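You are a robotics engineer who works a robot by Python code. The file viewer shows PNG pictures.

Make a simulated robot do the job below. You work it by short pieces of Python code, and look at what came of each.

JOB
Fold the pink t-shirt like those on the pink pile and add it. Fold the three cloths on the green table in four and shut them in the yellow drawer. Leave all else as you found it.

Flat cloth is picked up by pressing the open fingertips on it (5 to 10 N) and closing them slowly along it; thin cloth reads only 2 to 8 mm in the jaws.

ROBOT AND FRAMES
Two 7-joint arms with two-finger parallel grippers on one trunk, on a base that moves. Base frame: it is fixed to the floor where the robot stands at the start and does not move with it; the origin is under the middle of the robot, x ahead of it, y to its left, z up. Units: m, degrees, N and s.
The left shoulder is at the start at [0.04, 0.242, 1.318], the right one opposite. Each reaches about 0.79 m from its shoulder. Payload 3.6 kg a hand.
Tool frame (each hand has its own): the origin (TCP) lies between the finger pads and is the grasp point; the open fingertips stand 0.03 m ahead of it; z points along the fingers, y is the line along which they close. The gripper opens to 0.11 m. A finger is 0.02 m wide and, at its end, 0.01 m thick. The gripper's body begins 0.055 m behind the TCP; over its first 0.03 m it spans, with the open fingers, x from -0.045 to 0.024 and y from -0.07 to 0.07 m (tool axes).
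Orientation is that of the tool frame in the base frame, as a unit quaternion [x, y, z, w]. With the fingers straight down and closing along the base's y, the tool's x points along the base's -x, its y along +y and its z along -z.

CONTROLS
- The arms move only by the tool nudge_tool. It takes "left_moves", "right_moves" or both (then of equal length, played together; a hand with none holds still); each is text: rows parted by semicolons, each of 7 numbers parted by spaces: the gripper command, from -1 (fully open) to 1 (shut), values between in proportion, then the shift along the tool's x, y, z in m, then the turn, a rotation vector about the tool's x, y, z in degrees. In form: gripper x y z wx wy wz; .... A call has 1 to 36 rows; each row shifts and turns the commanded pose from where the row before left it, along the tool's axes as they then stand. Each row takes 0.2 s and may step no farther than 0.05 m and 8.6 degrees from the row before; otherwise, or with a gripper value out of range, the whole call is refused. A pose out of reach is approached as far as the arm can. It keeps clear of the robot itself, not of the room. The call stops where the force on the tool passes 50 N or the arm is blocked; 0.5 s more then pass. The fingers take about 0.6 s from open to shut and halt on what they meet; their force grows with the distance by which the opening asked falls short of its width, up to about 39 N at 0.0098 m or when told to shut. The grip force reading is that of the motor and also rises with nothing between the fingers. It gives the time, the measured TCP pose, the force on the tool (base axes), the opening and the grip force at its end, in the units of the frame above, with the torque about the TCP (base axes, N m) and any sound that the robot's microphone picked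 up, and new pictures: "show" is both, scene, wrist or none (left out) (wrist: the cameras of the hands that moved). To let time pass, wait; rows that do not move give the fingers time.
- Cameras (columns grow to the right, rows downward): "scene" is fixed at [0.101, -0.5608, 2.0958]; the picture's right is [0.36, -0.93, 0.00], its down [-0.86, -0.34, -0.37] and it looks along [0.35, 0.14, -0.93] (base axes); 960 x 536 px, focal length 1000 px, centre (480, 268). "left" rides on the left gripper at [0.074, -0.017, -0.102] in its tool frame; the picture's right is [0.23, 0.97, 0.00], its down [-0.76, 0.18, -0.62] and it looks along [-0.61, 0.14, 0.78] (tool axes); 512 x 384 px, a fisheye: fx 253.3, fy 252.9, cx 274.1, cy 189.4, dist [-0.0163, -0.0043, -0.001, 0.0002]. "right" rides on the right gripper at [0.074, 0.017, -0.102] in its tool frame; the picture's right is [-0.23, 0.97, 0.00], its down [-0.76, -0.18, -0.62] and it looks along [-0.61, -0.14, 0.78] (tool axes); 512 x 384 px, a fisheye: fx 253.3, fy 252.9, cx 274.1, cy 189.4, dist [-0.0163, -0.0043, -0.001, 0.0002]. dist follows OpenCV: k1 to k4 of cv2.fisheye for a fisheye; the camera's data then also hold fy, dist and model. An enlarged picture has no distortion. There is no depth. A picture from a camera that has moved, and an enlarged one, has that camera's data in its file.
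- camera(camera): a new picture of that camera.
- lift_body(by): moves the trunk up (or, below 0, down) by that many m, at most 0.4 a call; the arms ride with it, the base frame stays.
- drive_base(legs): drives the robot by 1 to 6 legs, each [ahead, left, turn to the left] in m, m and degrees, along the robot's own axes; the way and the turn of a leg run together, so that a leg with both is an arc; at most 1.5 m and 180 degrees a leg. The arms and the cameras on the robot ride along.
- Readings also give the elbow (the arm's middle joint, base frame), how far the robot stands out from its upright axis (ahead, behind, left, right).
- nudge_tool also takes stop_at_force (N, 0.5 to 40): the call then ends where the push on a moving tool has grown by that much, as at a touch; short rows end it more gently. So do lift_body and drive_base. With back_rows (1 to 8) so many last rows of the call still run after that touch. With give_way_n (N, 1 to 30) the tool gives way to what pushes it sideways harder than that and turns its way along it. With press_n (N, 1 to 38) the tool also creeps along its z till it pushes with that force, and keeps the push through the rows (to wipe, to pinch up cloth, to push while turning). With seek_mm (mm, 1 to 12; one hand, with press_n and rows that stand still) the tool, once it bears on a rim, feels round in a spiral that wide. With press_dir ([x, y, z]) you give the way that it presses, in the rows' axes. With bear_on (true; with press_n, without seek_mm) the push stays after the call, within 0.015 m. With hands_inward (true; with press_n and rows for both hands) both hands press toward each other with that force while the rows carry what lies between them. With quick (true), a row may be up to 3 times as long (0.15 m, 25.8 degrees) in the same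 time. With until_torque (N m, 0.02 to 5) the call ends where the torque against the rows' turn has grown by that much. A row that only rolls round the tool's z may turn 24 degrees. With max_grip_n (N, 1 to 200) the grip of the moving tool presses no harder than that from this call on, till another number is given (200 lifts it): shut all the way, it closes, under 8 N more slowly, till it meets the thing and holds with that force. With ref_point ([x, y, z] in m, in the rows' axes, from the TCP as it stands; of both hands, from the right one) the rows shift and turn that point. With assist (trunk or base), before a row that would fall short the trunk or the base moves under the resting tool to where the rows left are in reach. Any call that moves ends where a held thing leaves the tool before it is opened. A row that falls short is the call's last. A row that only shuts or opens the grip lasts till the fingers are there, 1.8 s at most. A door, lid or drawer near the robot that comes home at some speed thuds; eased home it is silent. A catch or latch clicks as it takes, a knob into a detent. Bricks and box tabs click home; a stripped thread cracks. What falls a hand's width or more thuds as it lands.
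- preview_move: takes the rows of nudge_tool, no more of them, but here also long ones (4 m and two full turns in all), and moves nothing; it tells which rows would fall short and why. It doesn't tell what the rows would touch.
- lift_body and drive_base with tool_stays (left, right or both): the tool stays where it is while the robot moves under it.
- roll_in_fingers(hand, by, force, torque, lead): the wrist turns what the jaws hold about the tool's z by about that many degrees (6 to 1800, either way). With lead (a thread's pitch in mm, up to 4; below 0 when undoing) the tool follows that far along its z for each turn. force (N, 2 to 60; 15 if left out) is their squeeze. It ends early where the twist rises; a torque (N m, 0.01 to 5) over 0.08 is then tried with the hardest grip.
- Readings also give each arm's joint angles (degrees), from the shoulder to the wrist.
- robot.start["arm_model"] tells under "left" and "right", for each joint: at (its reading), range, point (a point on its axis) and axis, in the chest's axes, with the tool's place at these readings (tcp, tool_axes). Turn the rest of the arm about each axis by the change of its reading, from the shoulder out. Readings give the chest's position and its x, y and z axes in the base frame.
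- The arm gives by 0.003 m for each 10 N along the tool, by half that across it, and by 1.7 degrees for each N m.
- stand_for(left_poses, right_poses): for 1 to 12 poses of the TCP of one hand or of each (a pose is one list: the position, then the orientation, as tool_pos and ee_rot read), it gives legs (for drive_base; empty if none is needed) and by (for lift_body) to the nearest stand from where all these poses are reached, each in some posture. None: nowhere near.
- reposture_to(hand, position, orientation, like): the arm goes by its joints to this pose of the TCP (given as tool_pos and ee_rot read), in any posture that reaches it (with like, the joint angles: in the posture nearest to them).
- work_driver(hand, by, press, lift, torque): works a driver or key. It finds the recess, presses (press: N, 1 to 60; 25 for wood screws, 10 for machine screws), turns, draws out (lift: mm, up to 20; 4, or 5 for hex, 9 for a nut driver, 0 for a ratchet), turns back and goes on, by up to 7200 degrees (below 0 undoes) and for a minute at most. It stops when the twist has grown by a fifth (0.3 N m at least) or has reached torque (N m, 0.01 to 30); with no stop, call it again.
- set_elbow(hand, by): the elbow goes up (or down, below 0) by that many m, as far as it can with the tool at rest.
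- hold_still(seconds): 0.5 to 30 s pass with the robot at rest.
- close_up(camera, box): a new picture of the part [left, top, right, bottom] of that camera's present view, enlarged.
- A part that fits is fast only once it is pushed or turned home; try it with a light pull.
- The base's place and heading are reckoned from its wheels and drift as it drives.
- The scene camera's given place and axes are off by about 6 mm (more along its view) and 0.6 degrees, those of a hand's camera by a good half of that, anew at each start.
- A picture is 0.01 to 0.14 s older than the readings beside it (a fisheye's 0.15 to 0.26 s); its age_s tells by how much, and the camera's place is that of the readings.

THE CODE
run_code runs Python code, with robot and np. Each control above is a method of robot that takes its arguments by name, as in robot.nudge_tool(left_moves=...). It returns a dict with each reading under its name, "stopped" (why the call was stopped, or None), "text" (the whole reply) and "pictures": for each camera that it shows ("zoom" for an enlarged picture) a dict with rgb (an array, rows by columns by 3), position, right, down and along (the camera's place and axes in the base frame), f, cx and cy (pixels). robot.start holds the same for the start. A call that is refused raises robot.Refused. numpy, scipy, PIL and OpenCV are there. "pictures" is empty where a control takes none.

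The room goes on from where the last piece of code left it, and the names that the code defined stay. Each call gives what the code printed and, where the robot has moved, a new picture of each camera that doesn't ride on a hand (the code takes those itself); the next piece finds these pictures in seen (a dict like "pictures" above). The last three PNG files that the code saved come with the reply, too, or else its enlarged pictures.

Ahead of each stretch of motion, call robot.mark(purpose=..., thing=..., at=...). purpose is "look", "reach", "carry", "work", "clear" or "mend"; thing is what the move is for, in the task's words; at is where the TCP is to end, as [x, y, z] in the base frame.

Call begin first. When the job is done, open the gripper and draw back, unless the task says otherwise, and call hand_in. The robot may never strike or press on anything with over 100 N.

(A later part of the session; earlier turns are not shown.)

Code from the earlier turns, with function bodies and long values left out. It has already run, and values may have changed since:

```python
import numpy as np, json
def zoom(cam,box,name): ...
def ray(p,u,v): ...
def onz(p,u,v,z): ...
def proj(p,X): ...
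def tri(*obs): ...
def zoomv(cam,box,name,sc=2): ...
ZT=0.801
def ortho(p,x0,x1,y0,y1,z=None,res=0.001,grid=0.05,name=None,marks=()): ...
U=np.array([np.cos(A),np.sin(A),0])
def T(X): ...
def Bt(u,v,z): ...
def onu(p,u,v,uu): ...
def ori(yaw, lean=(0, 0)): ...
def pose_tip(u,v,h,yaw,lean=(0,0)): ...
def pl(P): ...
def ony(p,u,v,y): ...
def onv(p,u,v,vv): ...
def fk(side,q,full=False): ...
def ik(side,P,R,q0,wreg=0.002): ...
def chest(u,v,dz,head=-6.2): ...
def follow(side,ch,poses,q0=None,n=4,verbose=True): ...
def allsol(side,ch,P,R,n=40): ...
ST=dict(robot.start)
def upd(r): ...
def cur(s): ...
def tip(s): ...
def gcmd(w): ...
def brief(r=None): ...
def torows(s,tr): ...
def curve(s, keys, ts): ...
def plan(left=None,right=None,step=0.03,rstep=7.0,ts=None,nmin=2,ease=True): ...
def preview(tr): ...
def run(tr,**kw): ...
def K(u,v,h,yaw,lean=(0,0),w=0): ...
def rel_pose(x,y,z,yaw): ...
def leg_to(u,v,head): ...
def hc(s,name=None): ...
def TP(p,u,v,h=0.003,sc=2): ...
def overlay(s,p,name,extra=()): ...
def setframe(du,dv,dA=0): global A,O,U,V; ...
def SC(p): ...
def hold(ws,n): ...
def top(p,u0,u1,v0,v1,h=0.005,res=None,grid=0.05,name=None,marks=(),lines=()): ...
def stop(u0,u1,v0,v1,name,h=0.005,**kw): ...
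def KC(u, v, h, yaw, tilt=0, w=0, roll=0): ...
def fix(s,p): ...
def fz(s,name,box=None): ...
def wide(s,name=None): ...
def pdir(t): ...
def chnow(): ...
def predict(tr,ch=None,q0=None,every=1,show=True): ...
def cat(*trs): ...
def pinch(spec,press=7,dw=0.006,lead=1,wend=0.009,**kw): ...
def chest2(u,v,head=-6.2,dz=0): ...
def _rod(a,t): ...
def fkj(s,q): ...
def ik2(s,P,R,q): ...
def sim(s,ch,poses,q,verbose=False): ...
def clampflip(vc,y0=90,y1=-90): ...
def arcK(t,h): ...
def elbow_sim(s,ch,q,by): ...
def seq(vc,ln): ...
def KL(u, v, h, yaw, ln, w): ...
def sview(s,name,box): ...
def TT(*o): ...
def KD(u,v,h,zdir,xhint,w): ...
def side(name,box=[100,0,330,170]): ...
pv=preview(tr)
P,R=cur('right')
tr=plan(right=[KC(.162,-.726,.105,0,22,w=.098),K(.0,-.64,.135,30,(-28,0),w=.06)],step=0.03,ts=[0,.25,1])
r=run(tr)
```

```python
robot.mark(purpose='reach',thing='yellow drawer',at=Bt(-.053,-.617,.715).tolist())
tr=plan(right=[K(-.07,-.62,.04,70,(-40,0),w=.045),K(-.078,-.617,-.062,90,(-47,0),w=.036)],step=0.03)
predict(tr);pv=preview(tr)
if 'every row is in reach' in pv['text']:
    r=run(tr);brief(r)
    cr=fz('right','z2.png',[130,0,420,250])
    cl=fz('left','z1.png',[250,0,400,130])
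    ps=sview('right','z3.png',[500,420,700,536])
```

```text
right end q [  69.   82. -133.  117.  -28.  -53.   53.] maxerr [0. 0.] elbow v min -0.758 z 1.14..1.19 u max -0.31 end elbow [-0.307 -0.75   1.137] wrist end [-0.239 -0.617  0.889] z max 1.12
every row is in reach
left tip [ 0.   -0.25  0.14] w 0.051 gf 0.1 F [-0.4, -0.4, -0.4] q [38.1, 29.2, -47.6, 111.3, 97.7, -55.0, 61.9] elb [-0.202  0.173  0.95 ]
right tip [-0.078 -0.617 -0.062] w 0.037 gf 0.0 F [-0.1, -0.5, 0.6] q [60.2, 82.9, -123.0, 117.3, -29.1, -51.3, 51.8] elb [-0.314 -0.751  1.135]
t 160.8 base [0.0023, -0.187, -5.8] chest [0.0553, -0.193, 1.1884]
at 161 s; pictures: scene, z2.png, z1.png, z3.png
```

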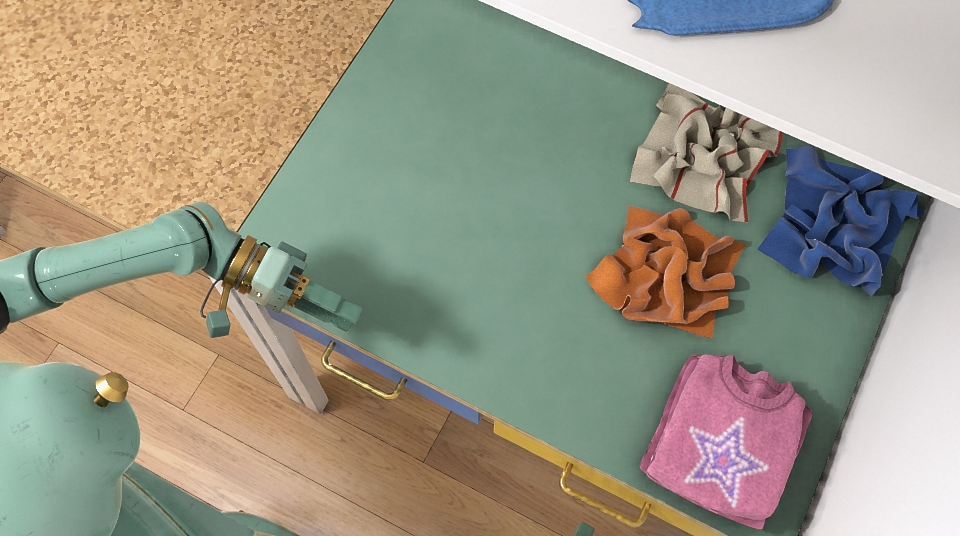

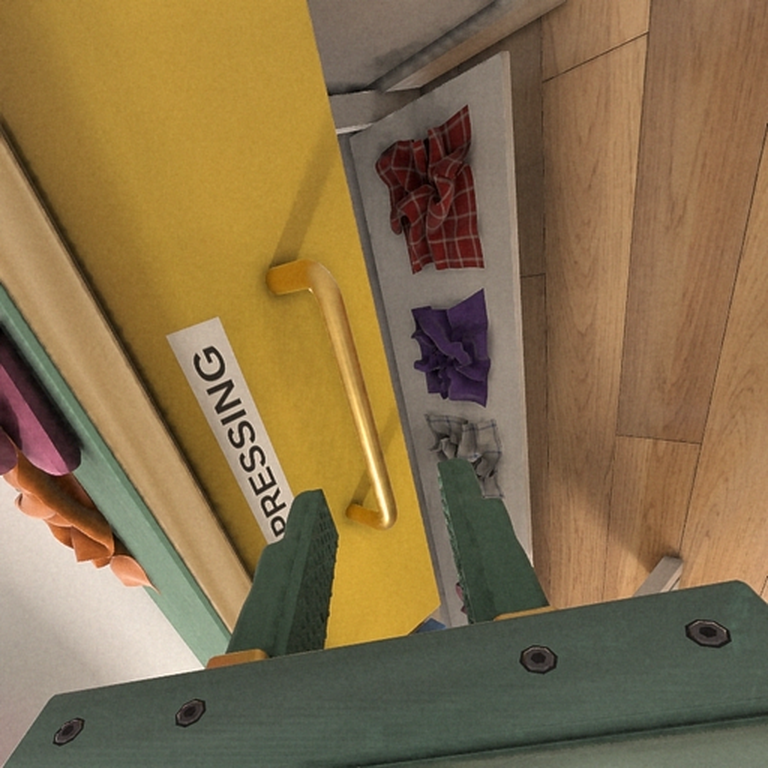

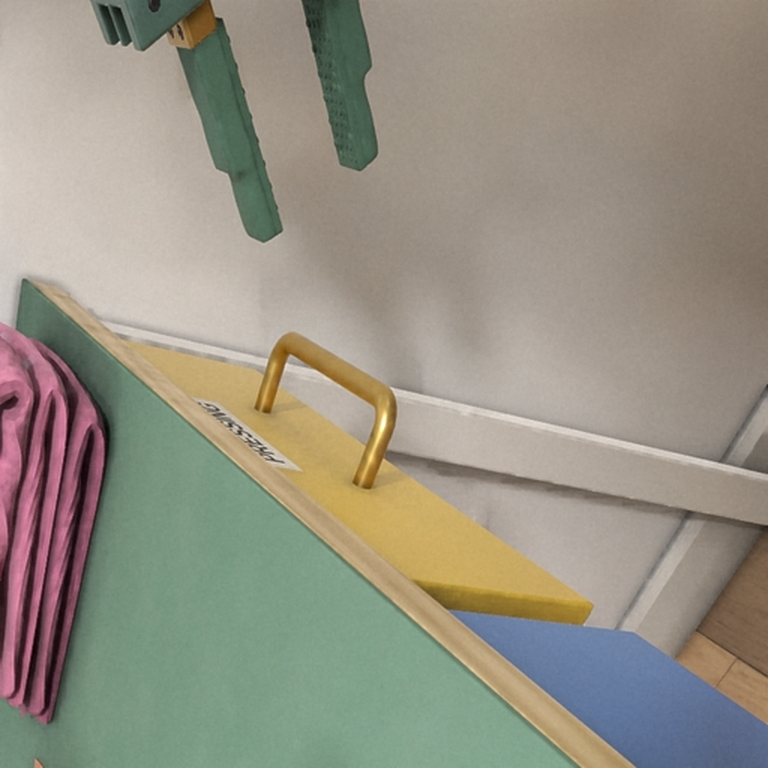

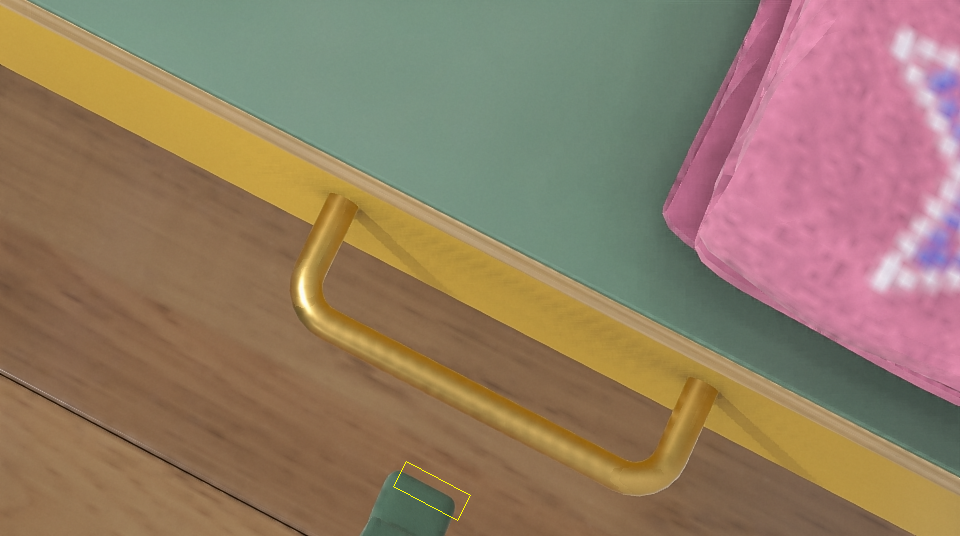

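```python
print('R bend',TT((ps,650,474),(cr,320/1.5,277/1.5),(cl,288/1.5,343/1.5)),TT((ps,650,474),(cr,320/1.5,277/1.5)))
print('L bend',TT((ps,310,305),(cr,386/1.5,519/1.5),(cl,386/1.5,400/1.5)),TT((ps,310,305),(cr,386/1.5,519/1.5)))
print('R foot',TT((ps,703,385),(cr,272/1.5,281/1.5),(cl,263/1.5,409/1.5)))
print('L foot',TT((ps,345,200),(cr,350/1.5,512/1.5),(cl,364/1.5,484/1.5)))
print('front lower left',TT((cr,440/1.5,604/1.5),(cl,592/1.5,603/1.5)))
# bar centre line as seen by the right camera, cut with the plane v=-0.617
o1,d1=ray(cr,337/1.5,320/1.5);o2,d2=ray(cr,380/1.5,480/1.5);n=np.cross(d1,d2);n/=np.linalg.norm(n)
for h in(-.095,-.1,-.105): 
    X=Bt(0,-.617,ZT+h);print(h,round(-(n@(X-o1))/(n@U),4))
print(T(onz(ps,480,393,ZT-.1)))
```

```text
R bend ([np.float64(-0.015), np.float64(-0.676), np.float64(-0.103)], [0.0037, 0.0028, 0.0052]) ([np.float64(-0.018), np.float64(-0.676), np.float64(-0.105)], [0.0018, 0.0018])
L bend ([np.float64(-0.017), np.float64(-0.565), np.float64(-0.102)], [0.0035, 0.003, 0.0054]) ([np.float64(-0.018), np.float64(-0.564), np.float64(-0.105)], [0.0014, 0.0014])
R foot ([np.float64(0.017), np.float64(-0.679), np.float64(-0.101)], [0.0047, 0.0024, 0.0061])
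L foot ([np.float64(0.017), np.float64(-0.56), np.float64(-0.103)], [0.0038, 0.0023, 0.0055])
front lower left ([np.float64(0.019), np.float64(-0.442), np.float64(-0.155)], [0.005, 0.005])
-0.095 -0.0349
-0.1 -0.0279
-0.105 -0.021
[-0.021 -0.619  0.701]
at 161 s; pictures: none, as the robot has not moved
```

```python
tr=plan(right=[K(-.013,-.619,-.111,90,(-47,0),w=.036)],step=0.02)
r=run(tr);brief(r)
if not r['stopped'] and np.linalg.norm(ST['right_ft_force'])<4:
    r=run(hold({'right':0},2));brief(r)
    cr=fz('right','z2.png')
    if ST['right_gripper_width']>0.005:
        robot.mark(purpose='work',thing='yellow drawer',at=Bt(-.26,-.619,.711).tolist())
        t0=tip('right')
        tr=plan(right=[K(t0[0]-.22,t0[1],t0[2],90,(-47,0))],step=0.02)
        pv=preview(tr)
        if 'every row is in reach' in pv['text']:
            r=run(tr,give_way_n=8);print(r['text']);brief(r)
            cl=fz('left','z1.png',[200,0,480,170]);wr=wide('right','z3.png')
```

```text
left tip [ 0.   -0.25  0.14] w 0.051 gf 0.0 F [-0.5, -0.4, -0.5] q [38.2, 29.2, -47.6, 111.3, 97.7, -55.0, 61.9] elb [-0.202  0.173  0.95 ]
right tip [-0.013 -0.619 -0.111] w 0.037 gf 0.0 F [-0.3, -0.5, 0.9] q [59.6, 70.3, -119.3, 101.2, -25.8, -46.1, 53.5] elb [-0.262 -0.729  1.094]
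t 162.4 base [0.0023, -0.187, -5.7] chest [0.0552, -0.193, 1.1884]
left tip [ 0.   -0.25  0.14] w 0.051 gf 0.0 F [-0.6, -0.4, -0.4] q [38.1, 29.2, -47.6, 111.3, 97.7, -55.0, 61.8] elb [-0.202  0.173  0.95 ]
right tip [-0.011 -0.619 -0.109] w 0.0098 gf 39.2 F [2.9, -0.3, 4.2] q [59.6, 70.3, -119.1, 101.1, -26.0, -46.2, 53.7] elb [-0.262 -0.729  1.094]
t 163.4 base [0.0024, -0.187, -5.7] chest [0.0553, -0.1928, 1.1884]
every row is in reach
time_s: 166.4
left_tool_pos: [0.4257, -0.2522, 0.9509]
left_ee_rot: [0.017, 0.816, -0.577, 0.007]
left_ft_force: [-0.6, -0.5, -0.5]
left_torque: [-0.05, -0.02, 0.08]
left_gripper_width: 0.051
left_grip_force: 0.1
left_joint angles: [38.1, 29.2, -47.6, 111.3, 97.8, -55.0, 61.8]
left_elbow: [0.2691, 0.1619, 0.9501]
right_tool_pos: [0.1382, -0.6219, 0.7122]
right_ee_rot: [-0.61, 0.682, -0.303, 0.266]
right_ft_force: [13.2, -6.6, 1.7]
right_torque: [-0.04, -0.23, 0.06]
right_gripper_width: 0.0098
right_grip_force: 38.9
right_joint angles: [30.6, 77.7, -121.7, 111.2, -43.4, -77.5, 76.6]
right_elbow: [0.0389, -0.735, 1.0962]
right joints allow a turn about the tool's z of: [100.0, -250.0]
trunk travel left (down, up): [-0.301, 0.462]
robot x, y, heading: [0.0023, -0.1871, -5.7]
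stands out: [0.47, 0.3, 0.45, 0.61]
chest position: [0.0561, -0.1934, 1.1885]
chest axes: [[0.984, -0.1007, -0.1473], [0.1019, 0.9948, 0.0005], [0.1465, -0.0155, 0.9891]]
left tip [ 0.001 -0.25   0.14 ] w 0.051 gf 0.1 F [-0.6, -0.5, -0.5] q [38.1, 29.2, -47.6, 111.3, 97.8, -55.0, 61.8] elb [-0.202  0.173  0.95 ]
right tip [-0.225 -0.621 -0.109] w 0.0098 gf 38.9 F [13.2, -6.6, 1.7] q [30.6, 77.7, -121.7, 111.2, -43.4, -77.5, 76.6] elb [-0.334 -0.744  1.096]
t 166.4 base [0.0023, -0.1871, -5.7] chest [0.0561, -0.1934, 1.1885]
at 166 s; pictures: scene, z2.png, z1.png, z3.png
```

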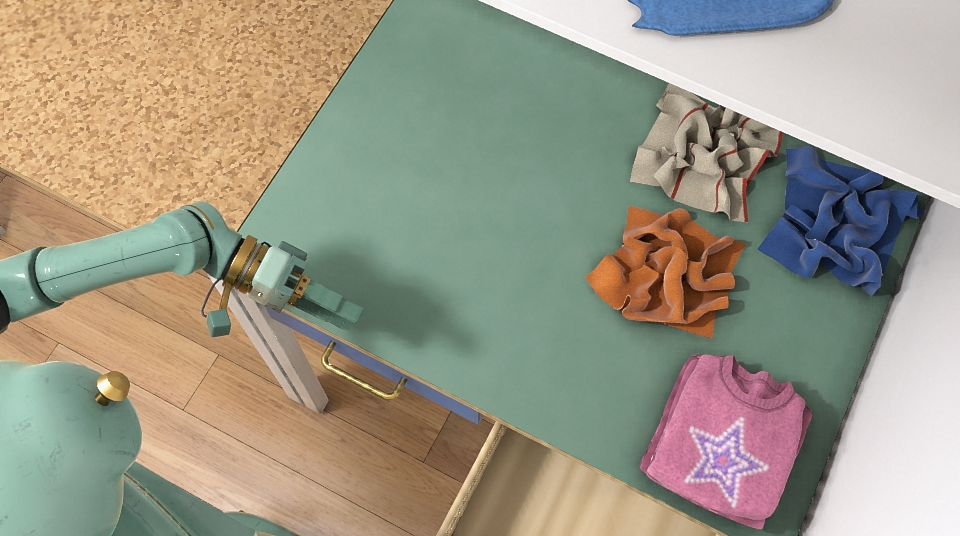

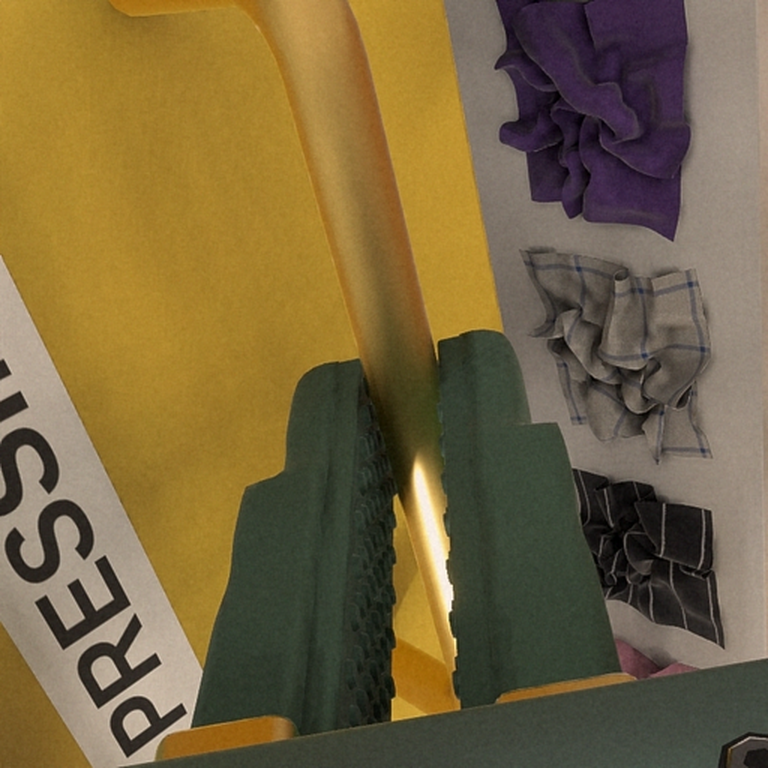

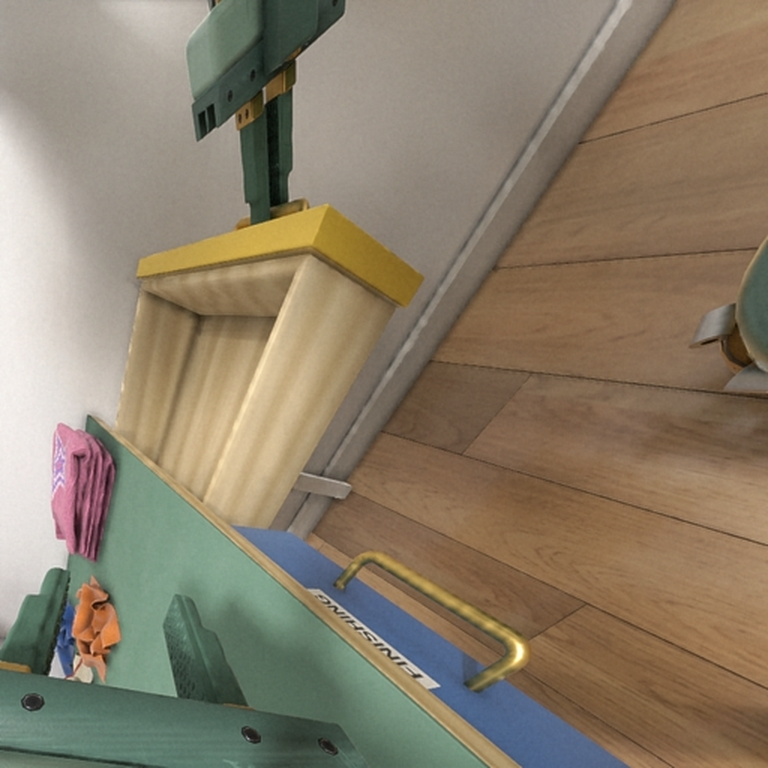

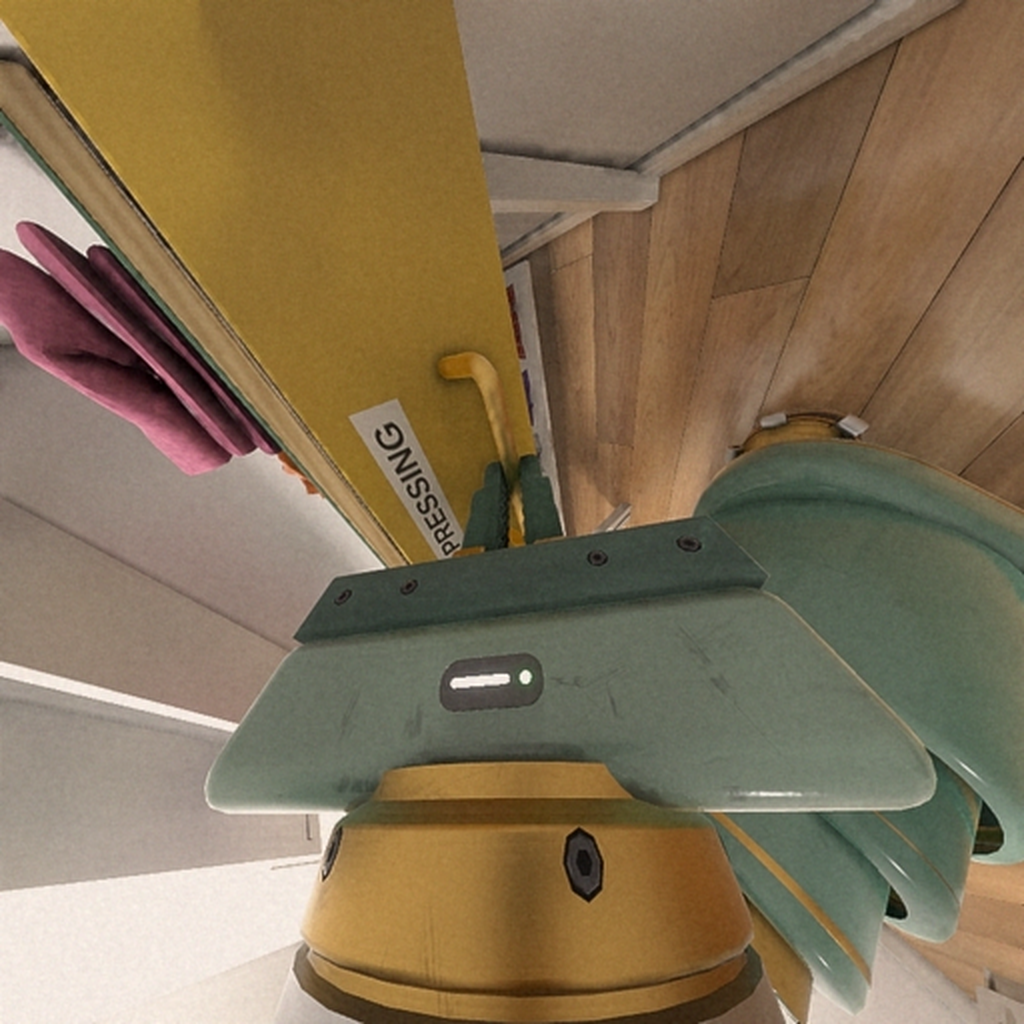

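```python
t0=tip('right')
tr=plan(right=[K(t0[0]-.125,t0[1]-.001,t0[2],90,(-47,0))],step=0.01,ease=False)
pv=preview(tr)
if 'every row is in reach' in pv['text']:
    r=run(tr,give_way_n=8,stop_at_force=14);brief(r)
    cl=fz('left','z1.png',[200,0,480,170])
```

```text
every row is in reach
left tip [ 0.001 -0.25   0.14 ] w 0.051 gf 0.1 F [-0.6, -0.4, -0.5] q [38.2, 29.2, -47.6, 111.3, 97.7, -55.0, 61.9] elb [-0.202  0.173  0.95 ]
right tip [-0.351 -0.622 -0.109] w 0.0098 gf 38.9 F [13.9, -4.3, -3.6] q [10.0, 72.1, -122.0, 103.8, -44.3, -99.3, 91.5] elb [-0.366 -0.734  1.066]
t 171.9 base [0.0023, -0.187, -5.7] chest [0.0562, -0.1935, 1.1884]
at 172 s; pictures: scene, z1.png
```

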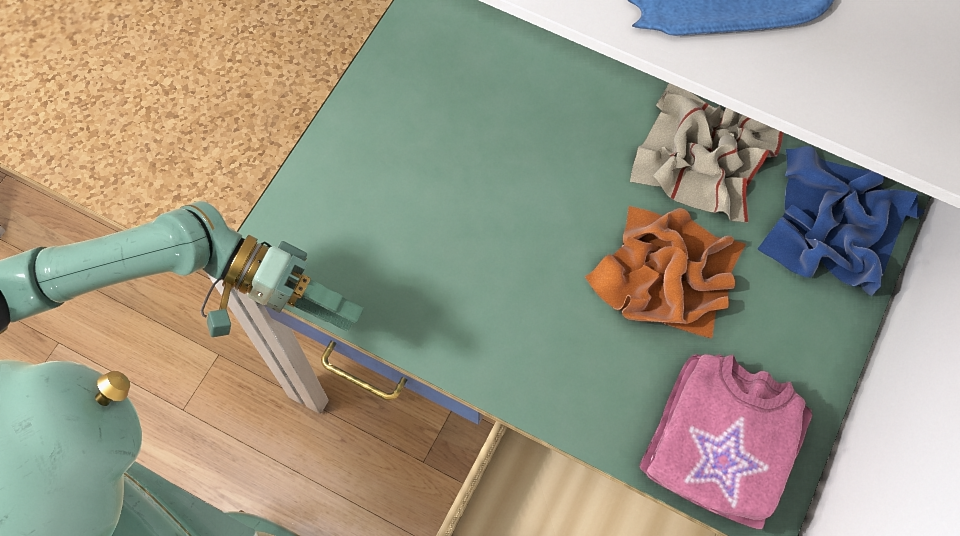

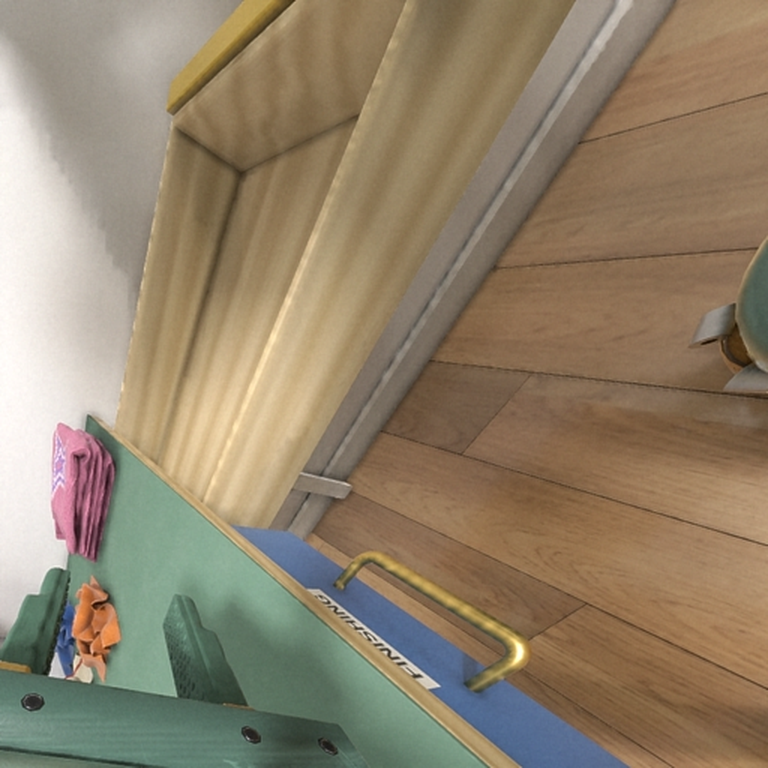

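```python
robot.mark(purpose='clear',thing='yellow drawer',at=Bt(-.12,-.60,.93).tolist())
t0=tip('right');DRAWER_TIP=t0.copy()
keys=[K(t0[0]-.04,-.622,t0[2]+.037,90,(-47,0),w=.036),K(-.375,-.63,.0,90,(-38,0),w=.036),K(-.28,-.64,.065,80,(-22,0),w=.036),K(-.12,-.60,.10,55,(-8,0),w=.034)]
q,a=sim('right',chnow(),keys,ST['right_joint angles'],True);print(a)
r=run(hold({'right':.036},2));brief(r)
tr=plan(right=keys,step=0.035,ts=[0,.2,.42,.7,1]);pv=preview(tr)
if 'every row is in reach' in pv['text']:
    r=run(tr);brief(r)
    wr=wide('right','z1.png');wl=wide('left','z2.png')
```

```text
right [   3.   74. -123.  107.  -45. -108.   95.] err 0.000 elbow [-0.378 -0.739  1.079] wrist [-0.552 -0.622  0.879]
right [  11.   96. -127.  127.  -57.  -87.   82.] err 0.000 elbow [-0.37  -0.758  1.193] wrist [-0.51  -0.63   0.974]
right [-14. 127. -81. 142. -59. -47.  93.] err 0.020 elbow [-0.29  -0.712  1.337] wrist [-0.366 -0.665  1.061]
right [-17. 144. -28. 139.  64. -14.  25.] err 0.000 elbow [-0.225 -0.638  1.396] wrist [-0.151 -0.6    1.119]
{'step': 45, 'margin': 2, 'err': np.float64(0.03), 'elbv': np.float64(-0.758), 'path': 250}
left tip [ 0.   -0.25  0.14] w 0.051 gf 0.1 F [-0.6, -0.3, -0.5] q [38.1, 29.2, -47.6, 111.3, 97.7, -55.0, 61.9] elb [-0.202  0.173  0.95 ]
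right tip [-0.351 -0.622 -0.109] w 0.0358 gf 0.0 F [0.1, -0.3, 0.7] q [10.1, 72.1, -121.9, 103.7, -44.5, -98.8, 91.3] elb [-0.366 -0.734  1.066]
t 173.6 base [0.0024, -0.187, -5.7] chest [0.0552, -0.1928, 1.1884]
right hand would fall short: row 8, 9, 10, 11, 12, 13, 14 (row 8: joint 4 at its end (1 is at the shoulder); short by 0.022 m and 3.0 degrees; another posture of the arm reaches the last pose; with assist the robot looks for a place from which the rows are in reach)
at 174 s; pictures: scene
```

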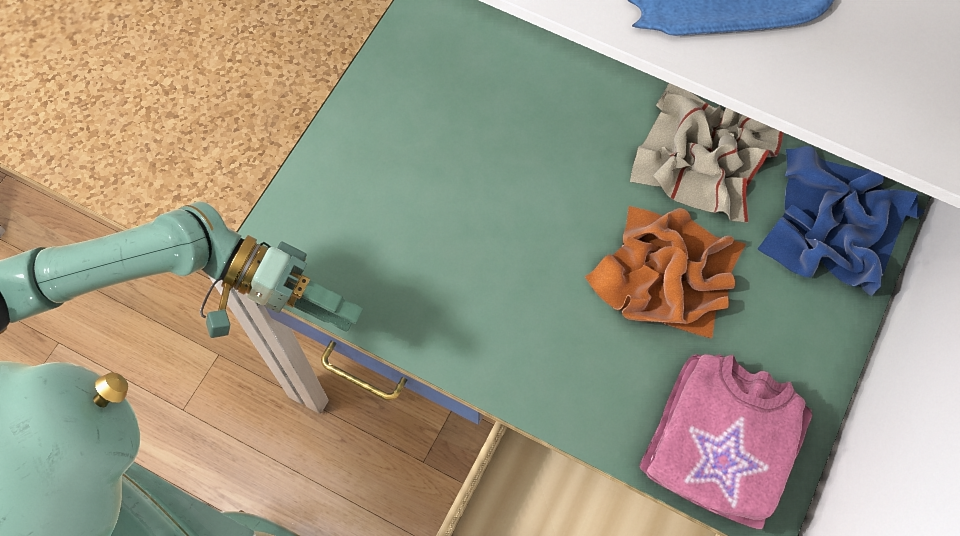

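```python
keys=[K(t0[0]-.037,-.625,t0[2]+.035,90,(-47,0),w=.036),K(-.375,-.655,.0,90,(-47,0),w=.03),K(-.26,-.675,.018,88,(-44,0),w=.03),K(-.11,-.63,.035,75,(-28,0),w=.03),K(-.04,-.54,.10,55,(-8,0),w=.03)]
q,a=sim('right',chnow(),keys,ST['right_joint angles'],True);print(a)
tr=plan(right=keys,step=0.035,ts=[0,.14,.32,.52,.78,1]);pv=preview(tr)
if 'every row is in reach' in pv['text'] and a['err']<.003:
    r=run(tr);brief(r)
    wr=wide('right','z1.png');wl=wide('left','z2.png')
```

```text
right [   4.   75. -123.  106.  -45. -107.   95.] err 0.000 elbow [-0.378 -0.739  1.081] wrist [-0.549 -0.625  0.877]
right [   7.   91. -126.  117.  -56. -103.   95.] err 0.000 elbow [-0.371 -0.757  1.166] wrist [-0.536 -0.655  0.951]
right [  14.  108. -107.  128.  -62.  -65.   84.] err 0.000 elbow [-0.368 -0.75   1.253] wrist [-0.413 -0.675  0.977]
right [ -0. 111. -49. 136.  12. -34.  34.] err 0.000 elbow [-0.321 -0.743  1.274] wrist [-0.213 -0.63   1.03 ]
right [-28. 145.  -3. 130.  95. -26.  16.] err 0.000 elbow [-0.181 -0.625  1.373] wrist [-0.071 -0.54   1.119]
{'step': 20, 'margin': 2, 'err': np.float64(0.0), 'elbv': np.float64(-0.757), 'path': 223}
every row is in reach
left tip [ 0.   -0.25  0.14] w 0.051 gf 0.1 F [-0.6, -0.5, -0.5] q [38.3, 29.2, -47.6, 111.5, 97.7, -55.0, 62.1] elb [-0.201  0.173  0.949]
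right tip [-0.045 -0.539  0.099] w 0.0297 gf 0.0 F [0.0, -0.4, 0.4] q [-27.5, 146.5, -4.5, 130.4, 95.9, -22.6, 13.1] elb [-0.179 -0.618  1.377]
t 177.9 base [0.0023, -0.187, -5.7] chest [0.0553, -0.193, 1.1874]
at 178 s; pictures: scene, z1.png, z2.png
```

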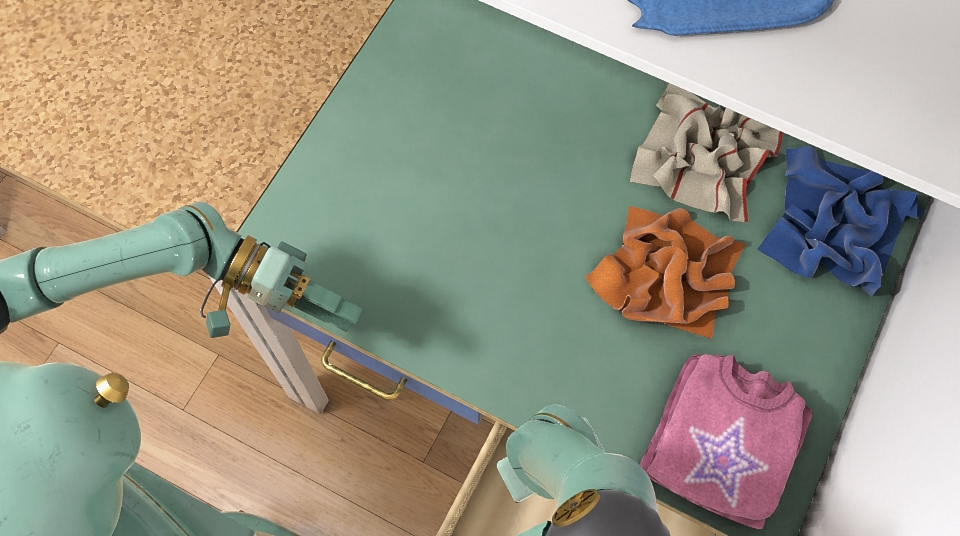

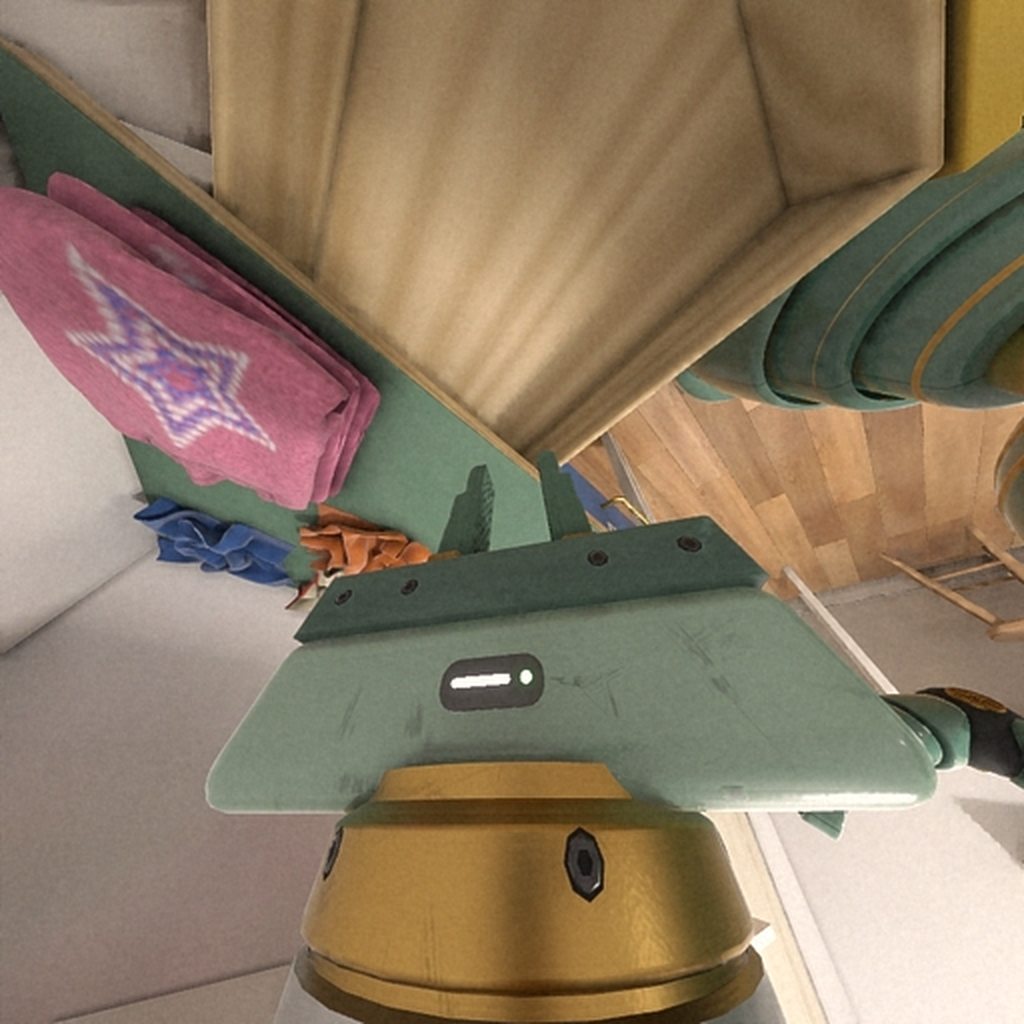

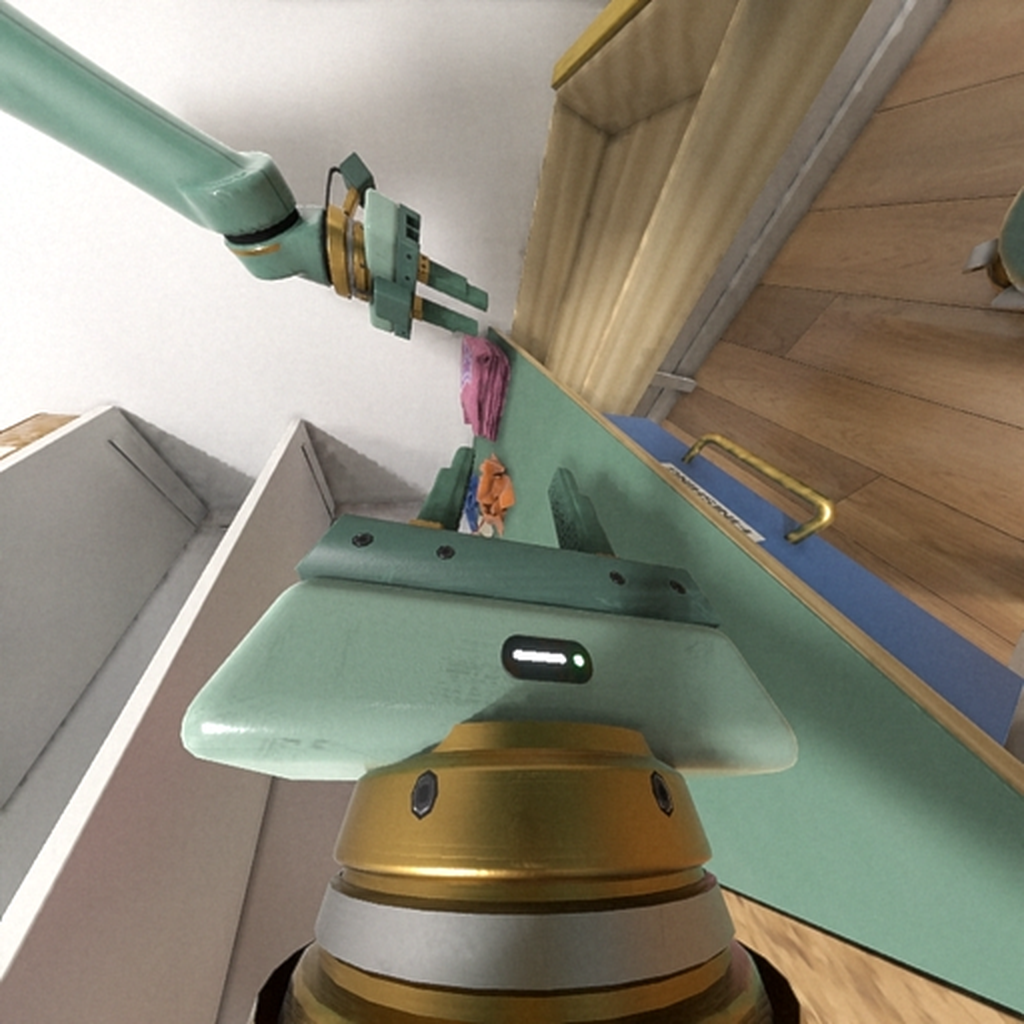

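```python
from PIL import Image
p=robot.camera(camera='scene')['pictures']['scene']
Image.fromarray(p['rgb']).resize((1920,1072),Image.LANCZOS).save('/tmp/scene_now.png')
stop(0.0,0.62,-0.9,-0.2,'/tmp/top_now.png',0.01)
```

```text
at 178 s; pictures: scene_now.png, top_now.png
```

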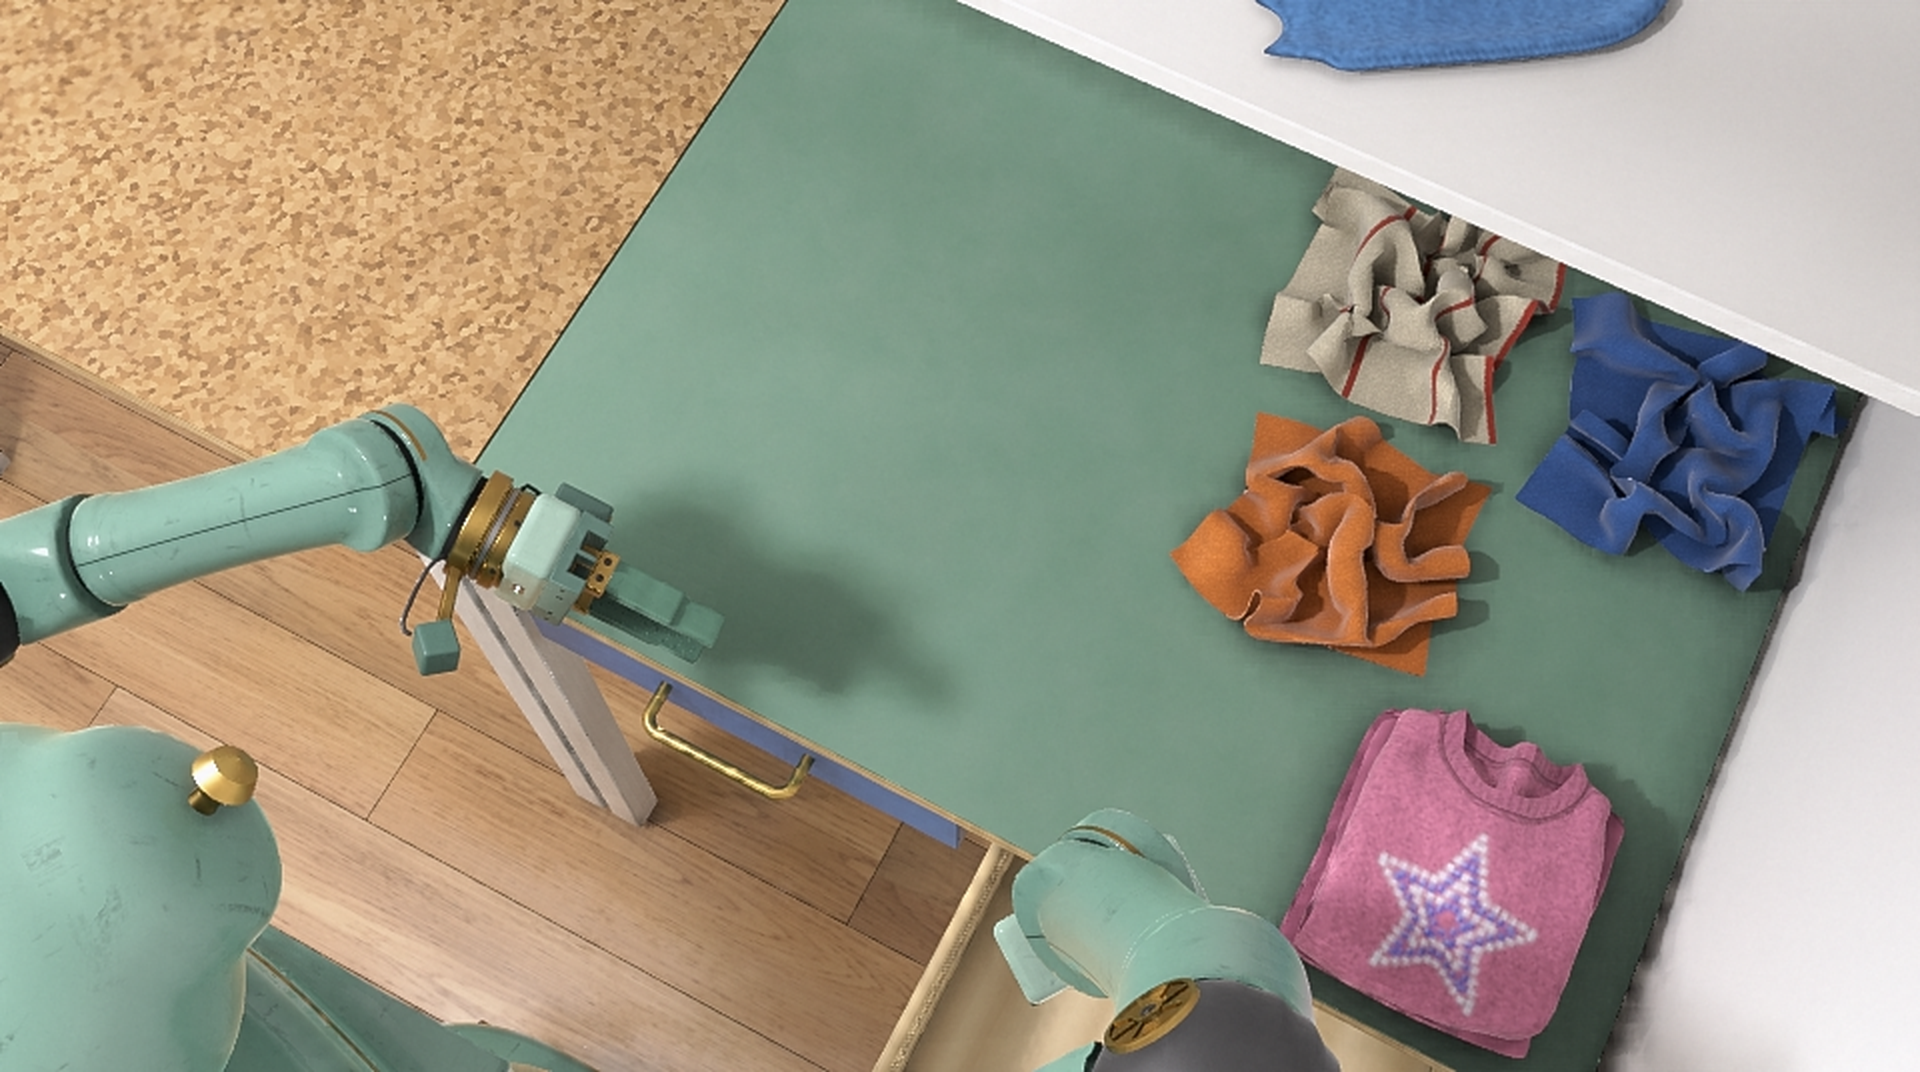

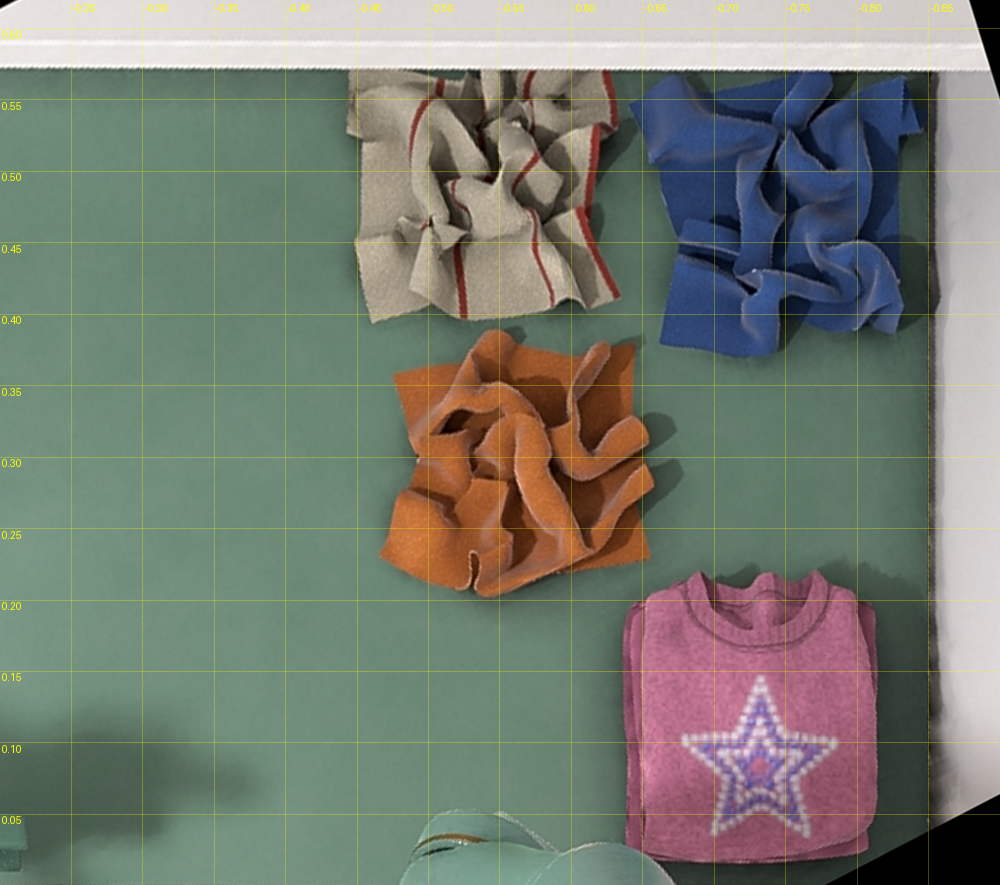

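```python
z=robot.close_up(camera='scene',box=[560,180,780,360])['pictures']['zoom']
Image.fromarray(z['rgb']).save('/tmp/z1.png')
print(z['rgb'].shape)
print(ST.keys())
print(ST['text'])
for s in ['left','right']:
    print(s,[ (j['range']) for j in robot.start['arm_model'][s]['joints']] if 'joints' in robot.start['arm_model'][s] else robot.start['arm_model'][s])
```

```text
(536, 960, 3)
dict_keys(['stopped', 'text', 'time_s', 'left_tool_pos', 'left_ee_rot', 'left_ft_force', 'left_torque', 'left_gripper_width', 'left_grip_force', 'left_joint angles', 'left_elbow', 'right_tool_pos', 'right_ee_rot', 'right_ft_force', 'right_torque', 'right_gripper_width', 'right_grip_force', 'right_joint angles', 'right_elbow', 'trunk travel left (down, up)', 'robot x, y, heading', 'stands out', 'chest position', 'chest axes', 'pictures', 'arm_model', "left joints allow a turn about the tool's z of", "right joints allow a turn about the tool's z of", 'left_mean force', 'right_mean force', 'stopped in row 3 (right hand)'])
time_s: 177.9
left_tool_pos: [0.4247, -0.2518, 0.9514]
left_ee_rot: [0.017, 0.816, -0.577, 0.008]
left_ft_force: [-0.6, -0.5, -0.5]
left_torque: [-0.04, -0.02, 0.08]
left_gripper_width: 0.051
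left_grip_force: 0.1
left_joint angles: [38.3, 29.2, -47.6, 111.5, 97.7, -55.0, 62.1]
left_elbow: [0.27, 0.162, 0.949]
right_tool_pos: [0.3447, -0.5629, 0.9297]
right_ee_rot: [-0.414, 0.908, -0.028, 0.06]
right_ft_force: [0.0, -0.4, 0.4]
right_torque: [0.05, 0.01, 0.02]
right_gripper_width: 0.0297
right_grip_force: 0.0
right_joint angles: [-27.5, 146.5, -4.5, 130.4, 95.9, -22.6, 13.1]
right_elbow: [0.2069, -0.6262, 1.3769]
right joints allow a turn about the tool's z of: [160.0, -190.0]
trunk travel left (down, up): [-0.302, 0.461]
robot x, y, heading: [0.0023, -0.187, -5.7]
stands out: [0.46, 0.3, 0.45, 0.49]
chest position: [0.0553, -0.193, 1.1874]
chest axes: [[0.984, -0.1007, -0.1471], [0.1019, 0.9948, 0.0002], [0.1463, -0.0152, 0.9891]]
left {'at': [70.37, 9.85, -82.46, 104.61, 110.92, -122.48, 134.1], 'range': [[-66.0, 170.0], [-23.0, 147.0], [-147.0, 147.0], [2.0, 144.0], [-164.0, 164.0], [-164.0, 164.0], [-172.0, 172.0]], 'point': [[0.0196, 0.1739, 0.0002], [0.0196, 0.2419, 0.0002], [0.1064, 0.2579, -0.0308], [0.3151, 0.2668, -0.101], [0.3394, 0.1734, -0.0962], [0.3321, -0.0202, -0.0672], [0.3355, -0.02, -0.1221]], 'axis': [[0.0, -1.0, 0.0002], [0.3357, 0.0001, 0.942], [-0.9281, -0.1711, 0.3308], [-0.3116, -0.1294, -0.9413], [0.0368, 0.9883, -0.1481], [-0.6532, 0.5997, 0.4622], [-0.0618, -0.0025, 0.9981]], 'slides': [False, False, False, False, False, False, False], 'tcp': [0.3439, -0.0197, -0.2569], 'tool_axes': [[-0.9981, -0.0026, -0.0618], [-0.0028, 1.0, 0.0023], [0.0618, 0.0025, -0.9981]]}
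right {'at': [-11.45, 42.3, 7.52, 143.13, 156.08, 164.11, 138.3], 'range': [[-66.0, 170.0], [-23.0, 147.0], [-147.0, 147.0], [2.0, 144.0], [-164.0, 164.0], [-164.0, 164.0], [-172.0, 172.0]], 'point': [[0.0196, -0.1735, 0.0003], [0.0196, -0.2415, 0.0003], [0.0058, -0.3045, -0.0676], [0.0027, -0.4543, -0.2291], [0.0887, -0.4241, -0.197], [0.2279, -0.33, -0.0964], [0.231, -0.3299, -0.1513]], 'axis': [[0.0, -1.0, 0.0002], [-0.9801, 0.0, 0.1983], [-0.1466, -0.6731, -0.7249], [0.0041, -0.7332, 0.68], [0.7108, 0.4804, 0.5138], [0.5993, 0.6517, -0.465], [0.0572, 0.0025, -0.9984]], 'slides': [False, False, False, False, False, False, False], 'tcp': [0.2387, -0.3295, -0.2861], 'tool_axes': [[-0.9983, -0.0067, -0.0573], [-0.0069, 1.0, 0.0021], [0.0572, 0.0025, -0.9984]]}
at 178 s; pictures: z1.png
```

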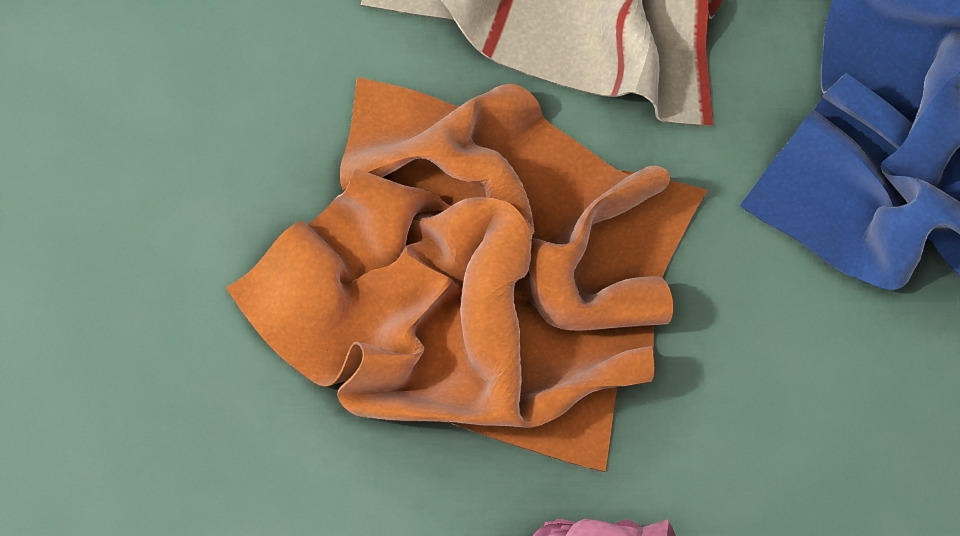

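```python
wl=wide('left','/tmp/wl.png');wr=wide('right','/tmp/wr.png')
z=robot.close_up(camera='scene',box=[0,236,540,536])['pictures']['zoom']
Image.fromarray(z['rgb']).resize((1440,804),Image.LANCZOS).save('/tmp/z1.png')
print(robot.start['text'][:1500])
print(wl['rgb'].shape,wl['f'])
```

```text
time_s: 0.0
left_tool_pos: [0.3496, -0.0199, 1.043]
left_ee_rot: [-0.002, 1.0, 0.002, 0.003]
left_ft_force: [0.0, 0.0, 0.0]
left_torque: [0.0, 0.0, 0.0]
left_gripper_width: 0.11
left_grip_force: 0.0
left_joint angles: [70.4, 9.9, -82.5, 104.6, 110.9, -122.5, 134.1]
left_elbow: [0.329, 0.2669, 1.2012]
right_tool_pos: [0.2432, -0.3297, 1.02]
right_ee_rot: [-0.003, 1.0, 0.002, 0.001]
right_ft_force: [0.0, 0.0, 0.0]
right_torque: [0.0, 0.0, 0.0]
right_gripper_width: 0.11
right_grip_force: 0.0
right_joint angles: [-11.5, 42.3, 7.5, 143.1, 156.1, 164.1, 138.3]
right_elbow: [0.0102, -0.455, 1.0901]
trunk travel left (down, up): [-0.433, 0.33]
robot x, y, heading: [0.0027, 0.0, 0.1]
stands out: [0.41, 0.27, 0.32, 0.53]
chest position: [0.0202, -0.0002, 1.3192]
chest axes: [[0.9985, 0.0, -0.0554], [0.0, 1.0, 0.0002], [0.0554, -0.0002, 0.9985]]
(512, 512, 3) 119.4
at 178 s; pictures: wl.png, wr.png, z1.png
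```

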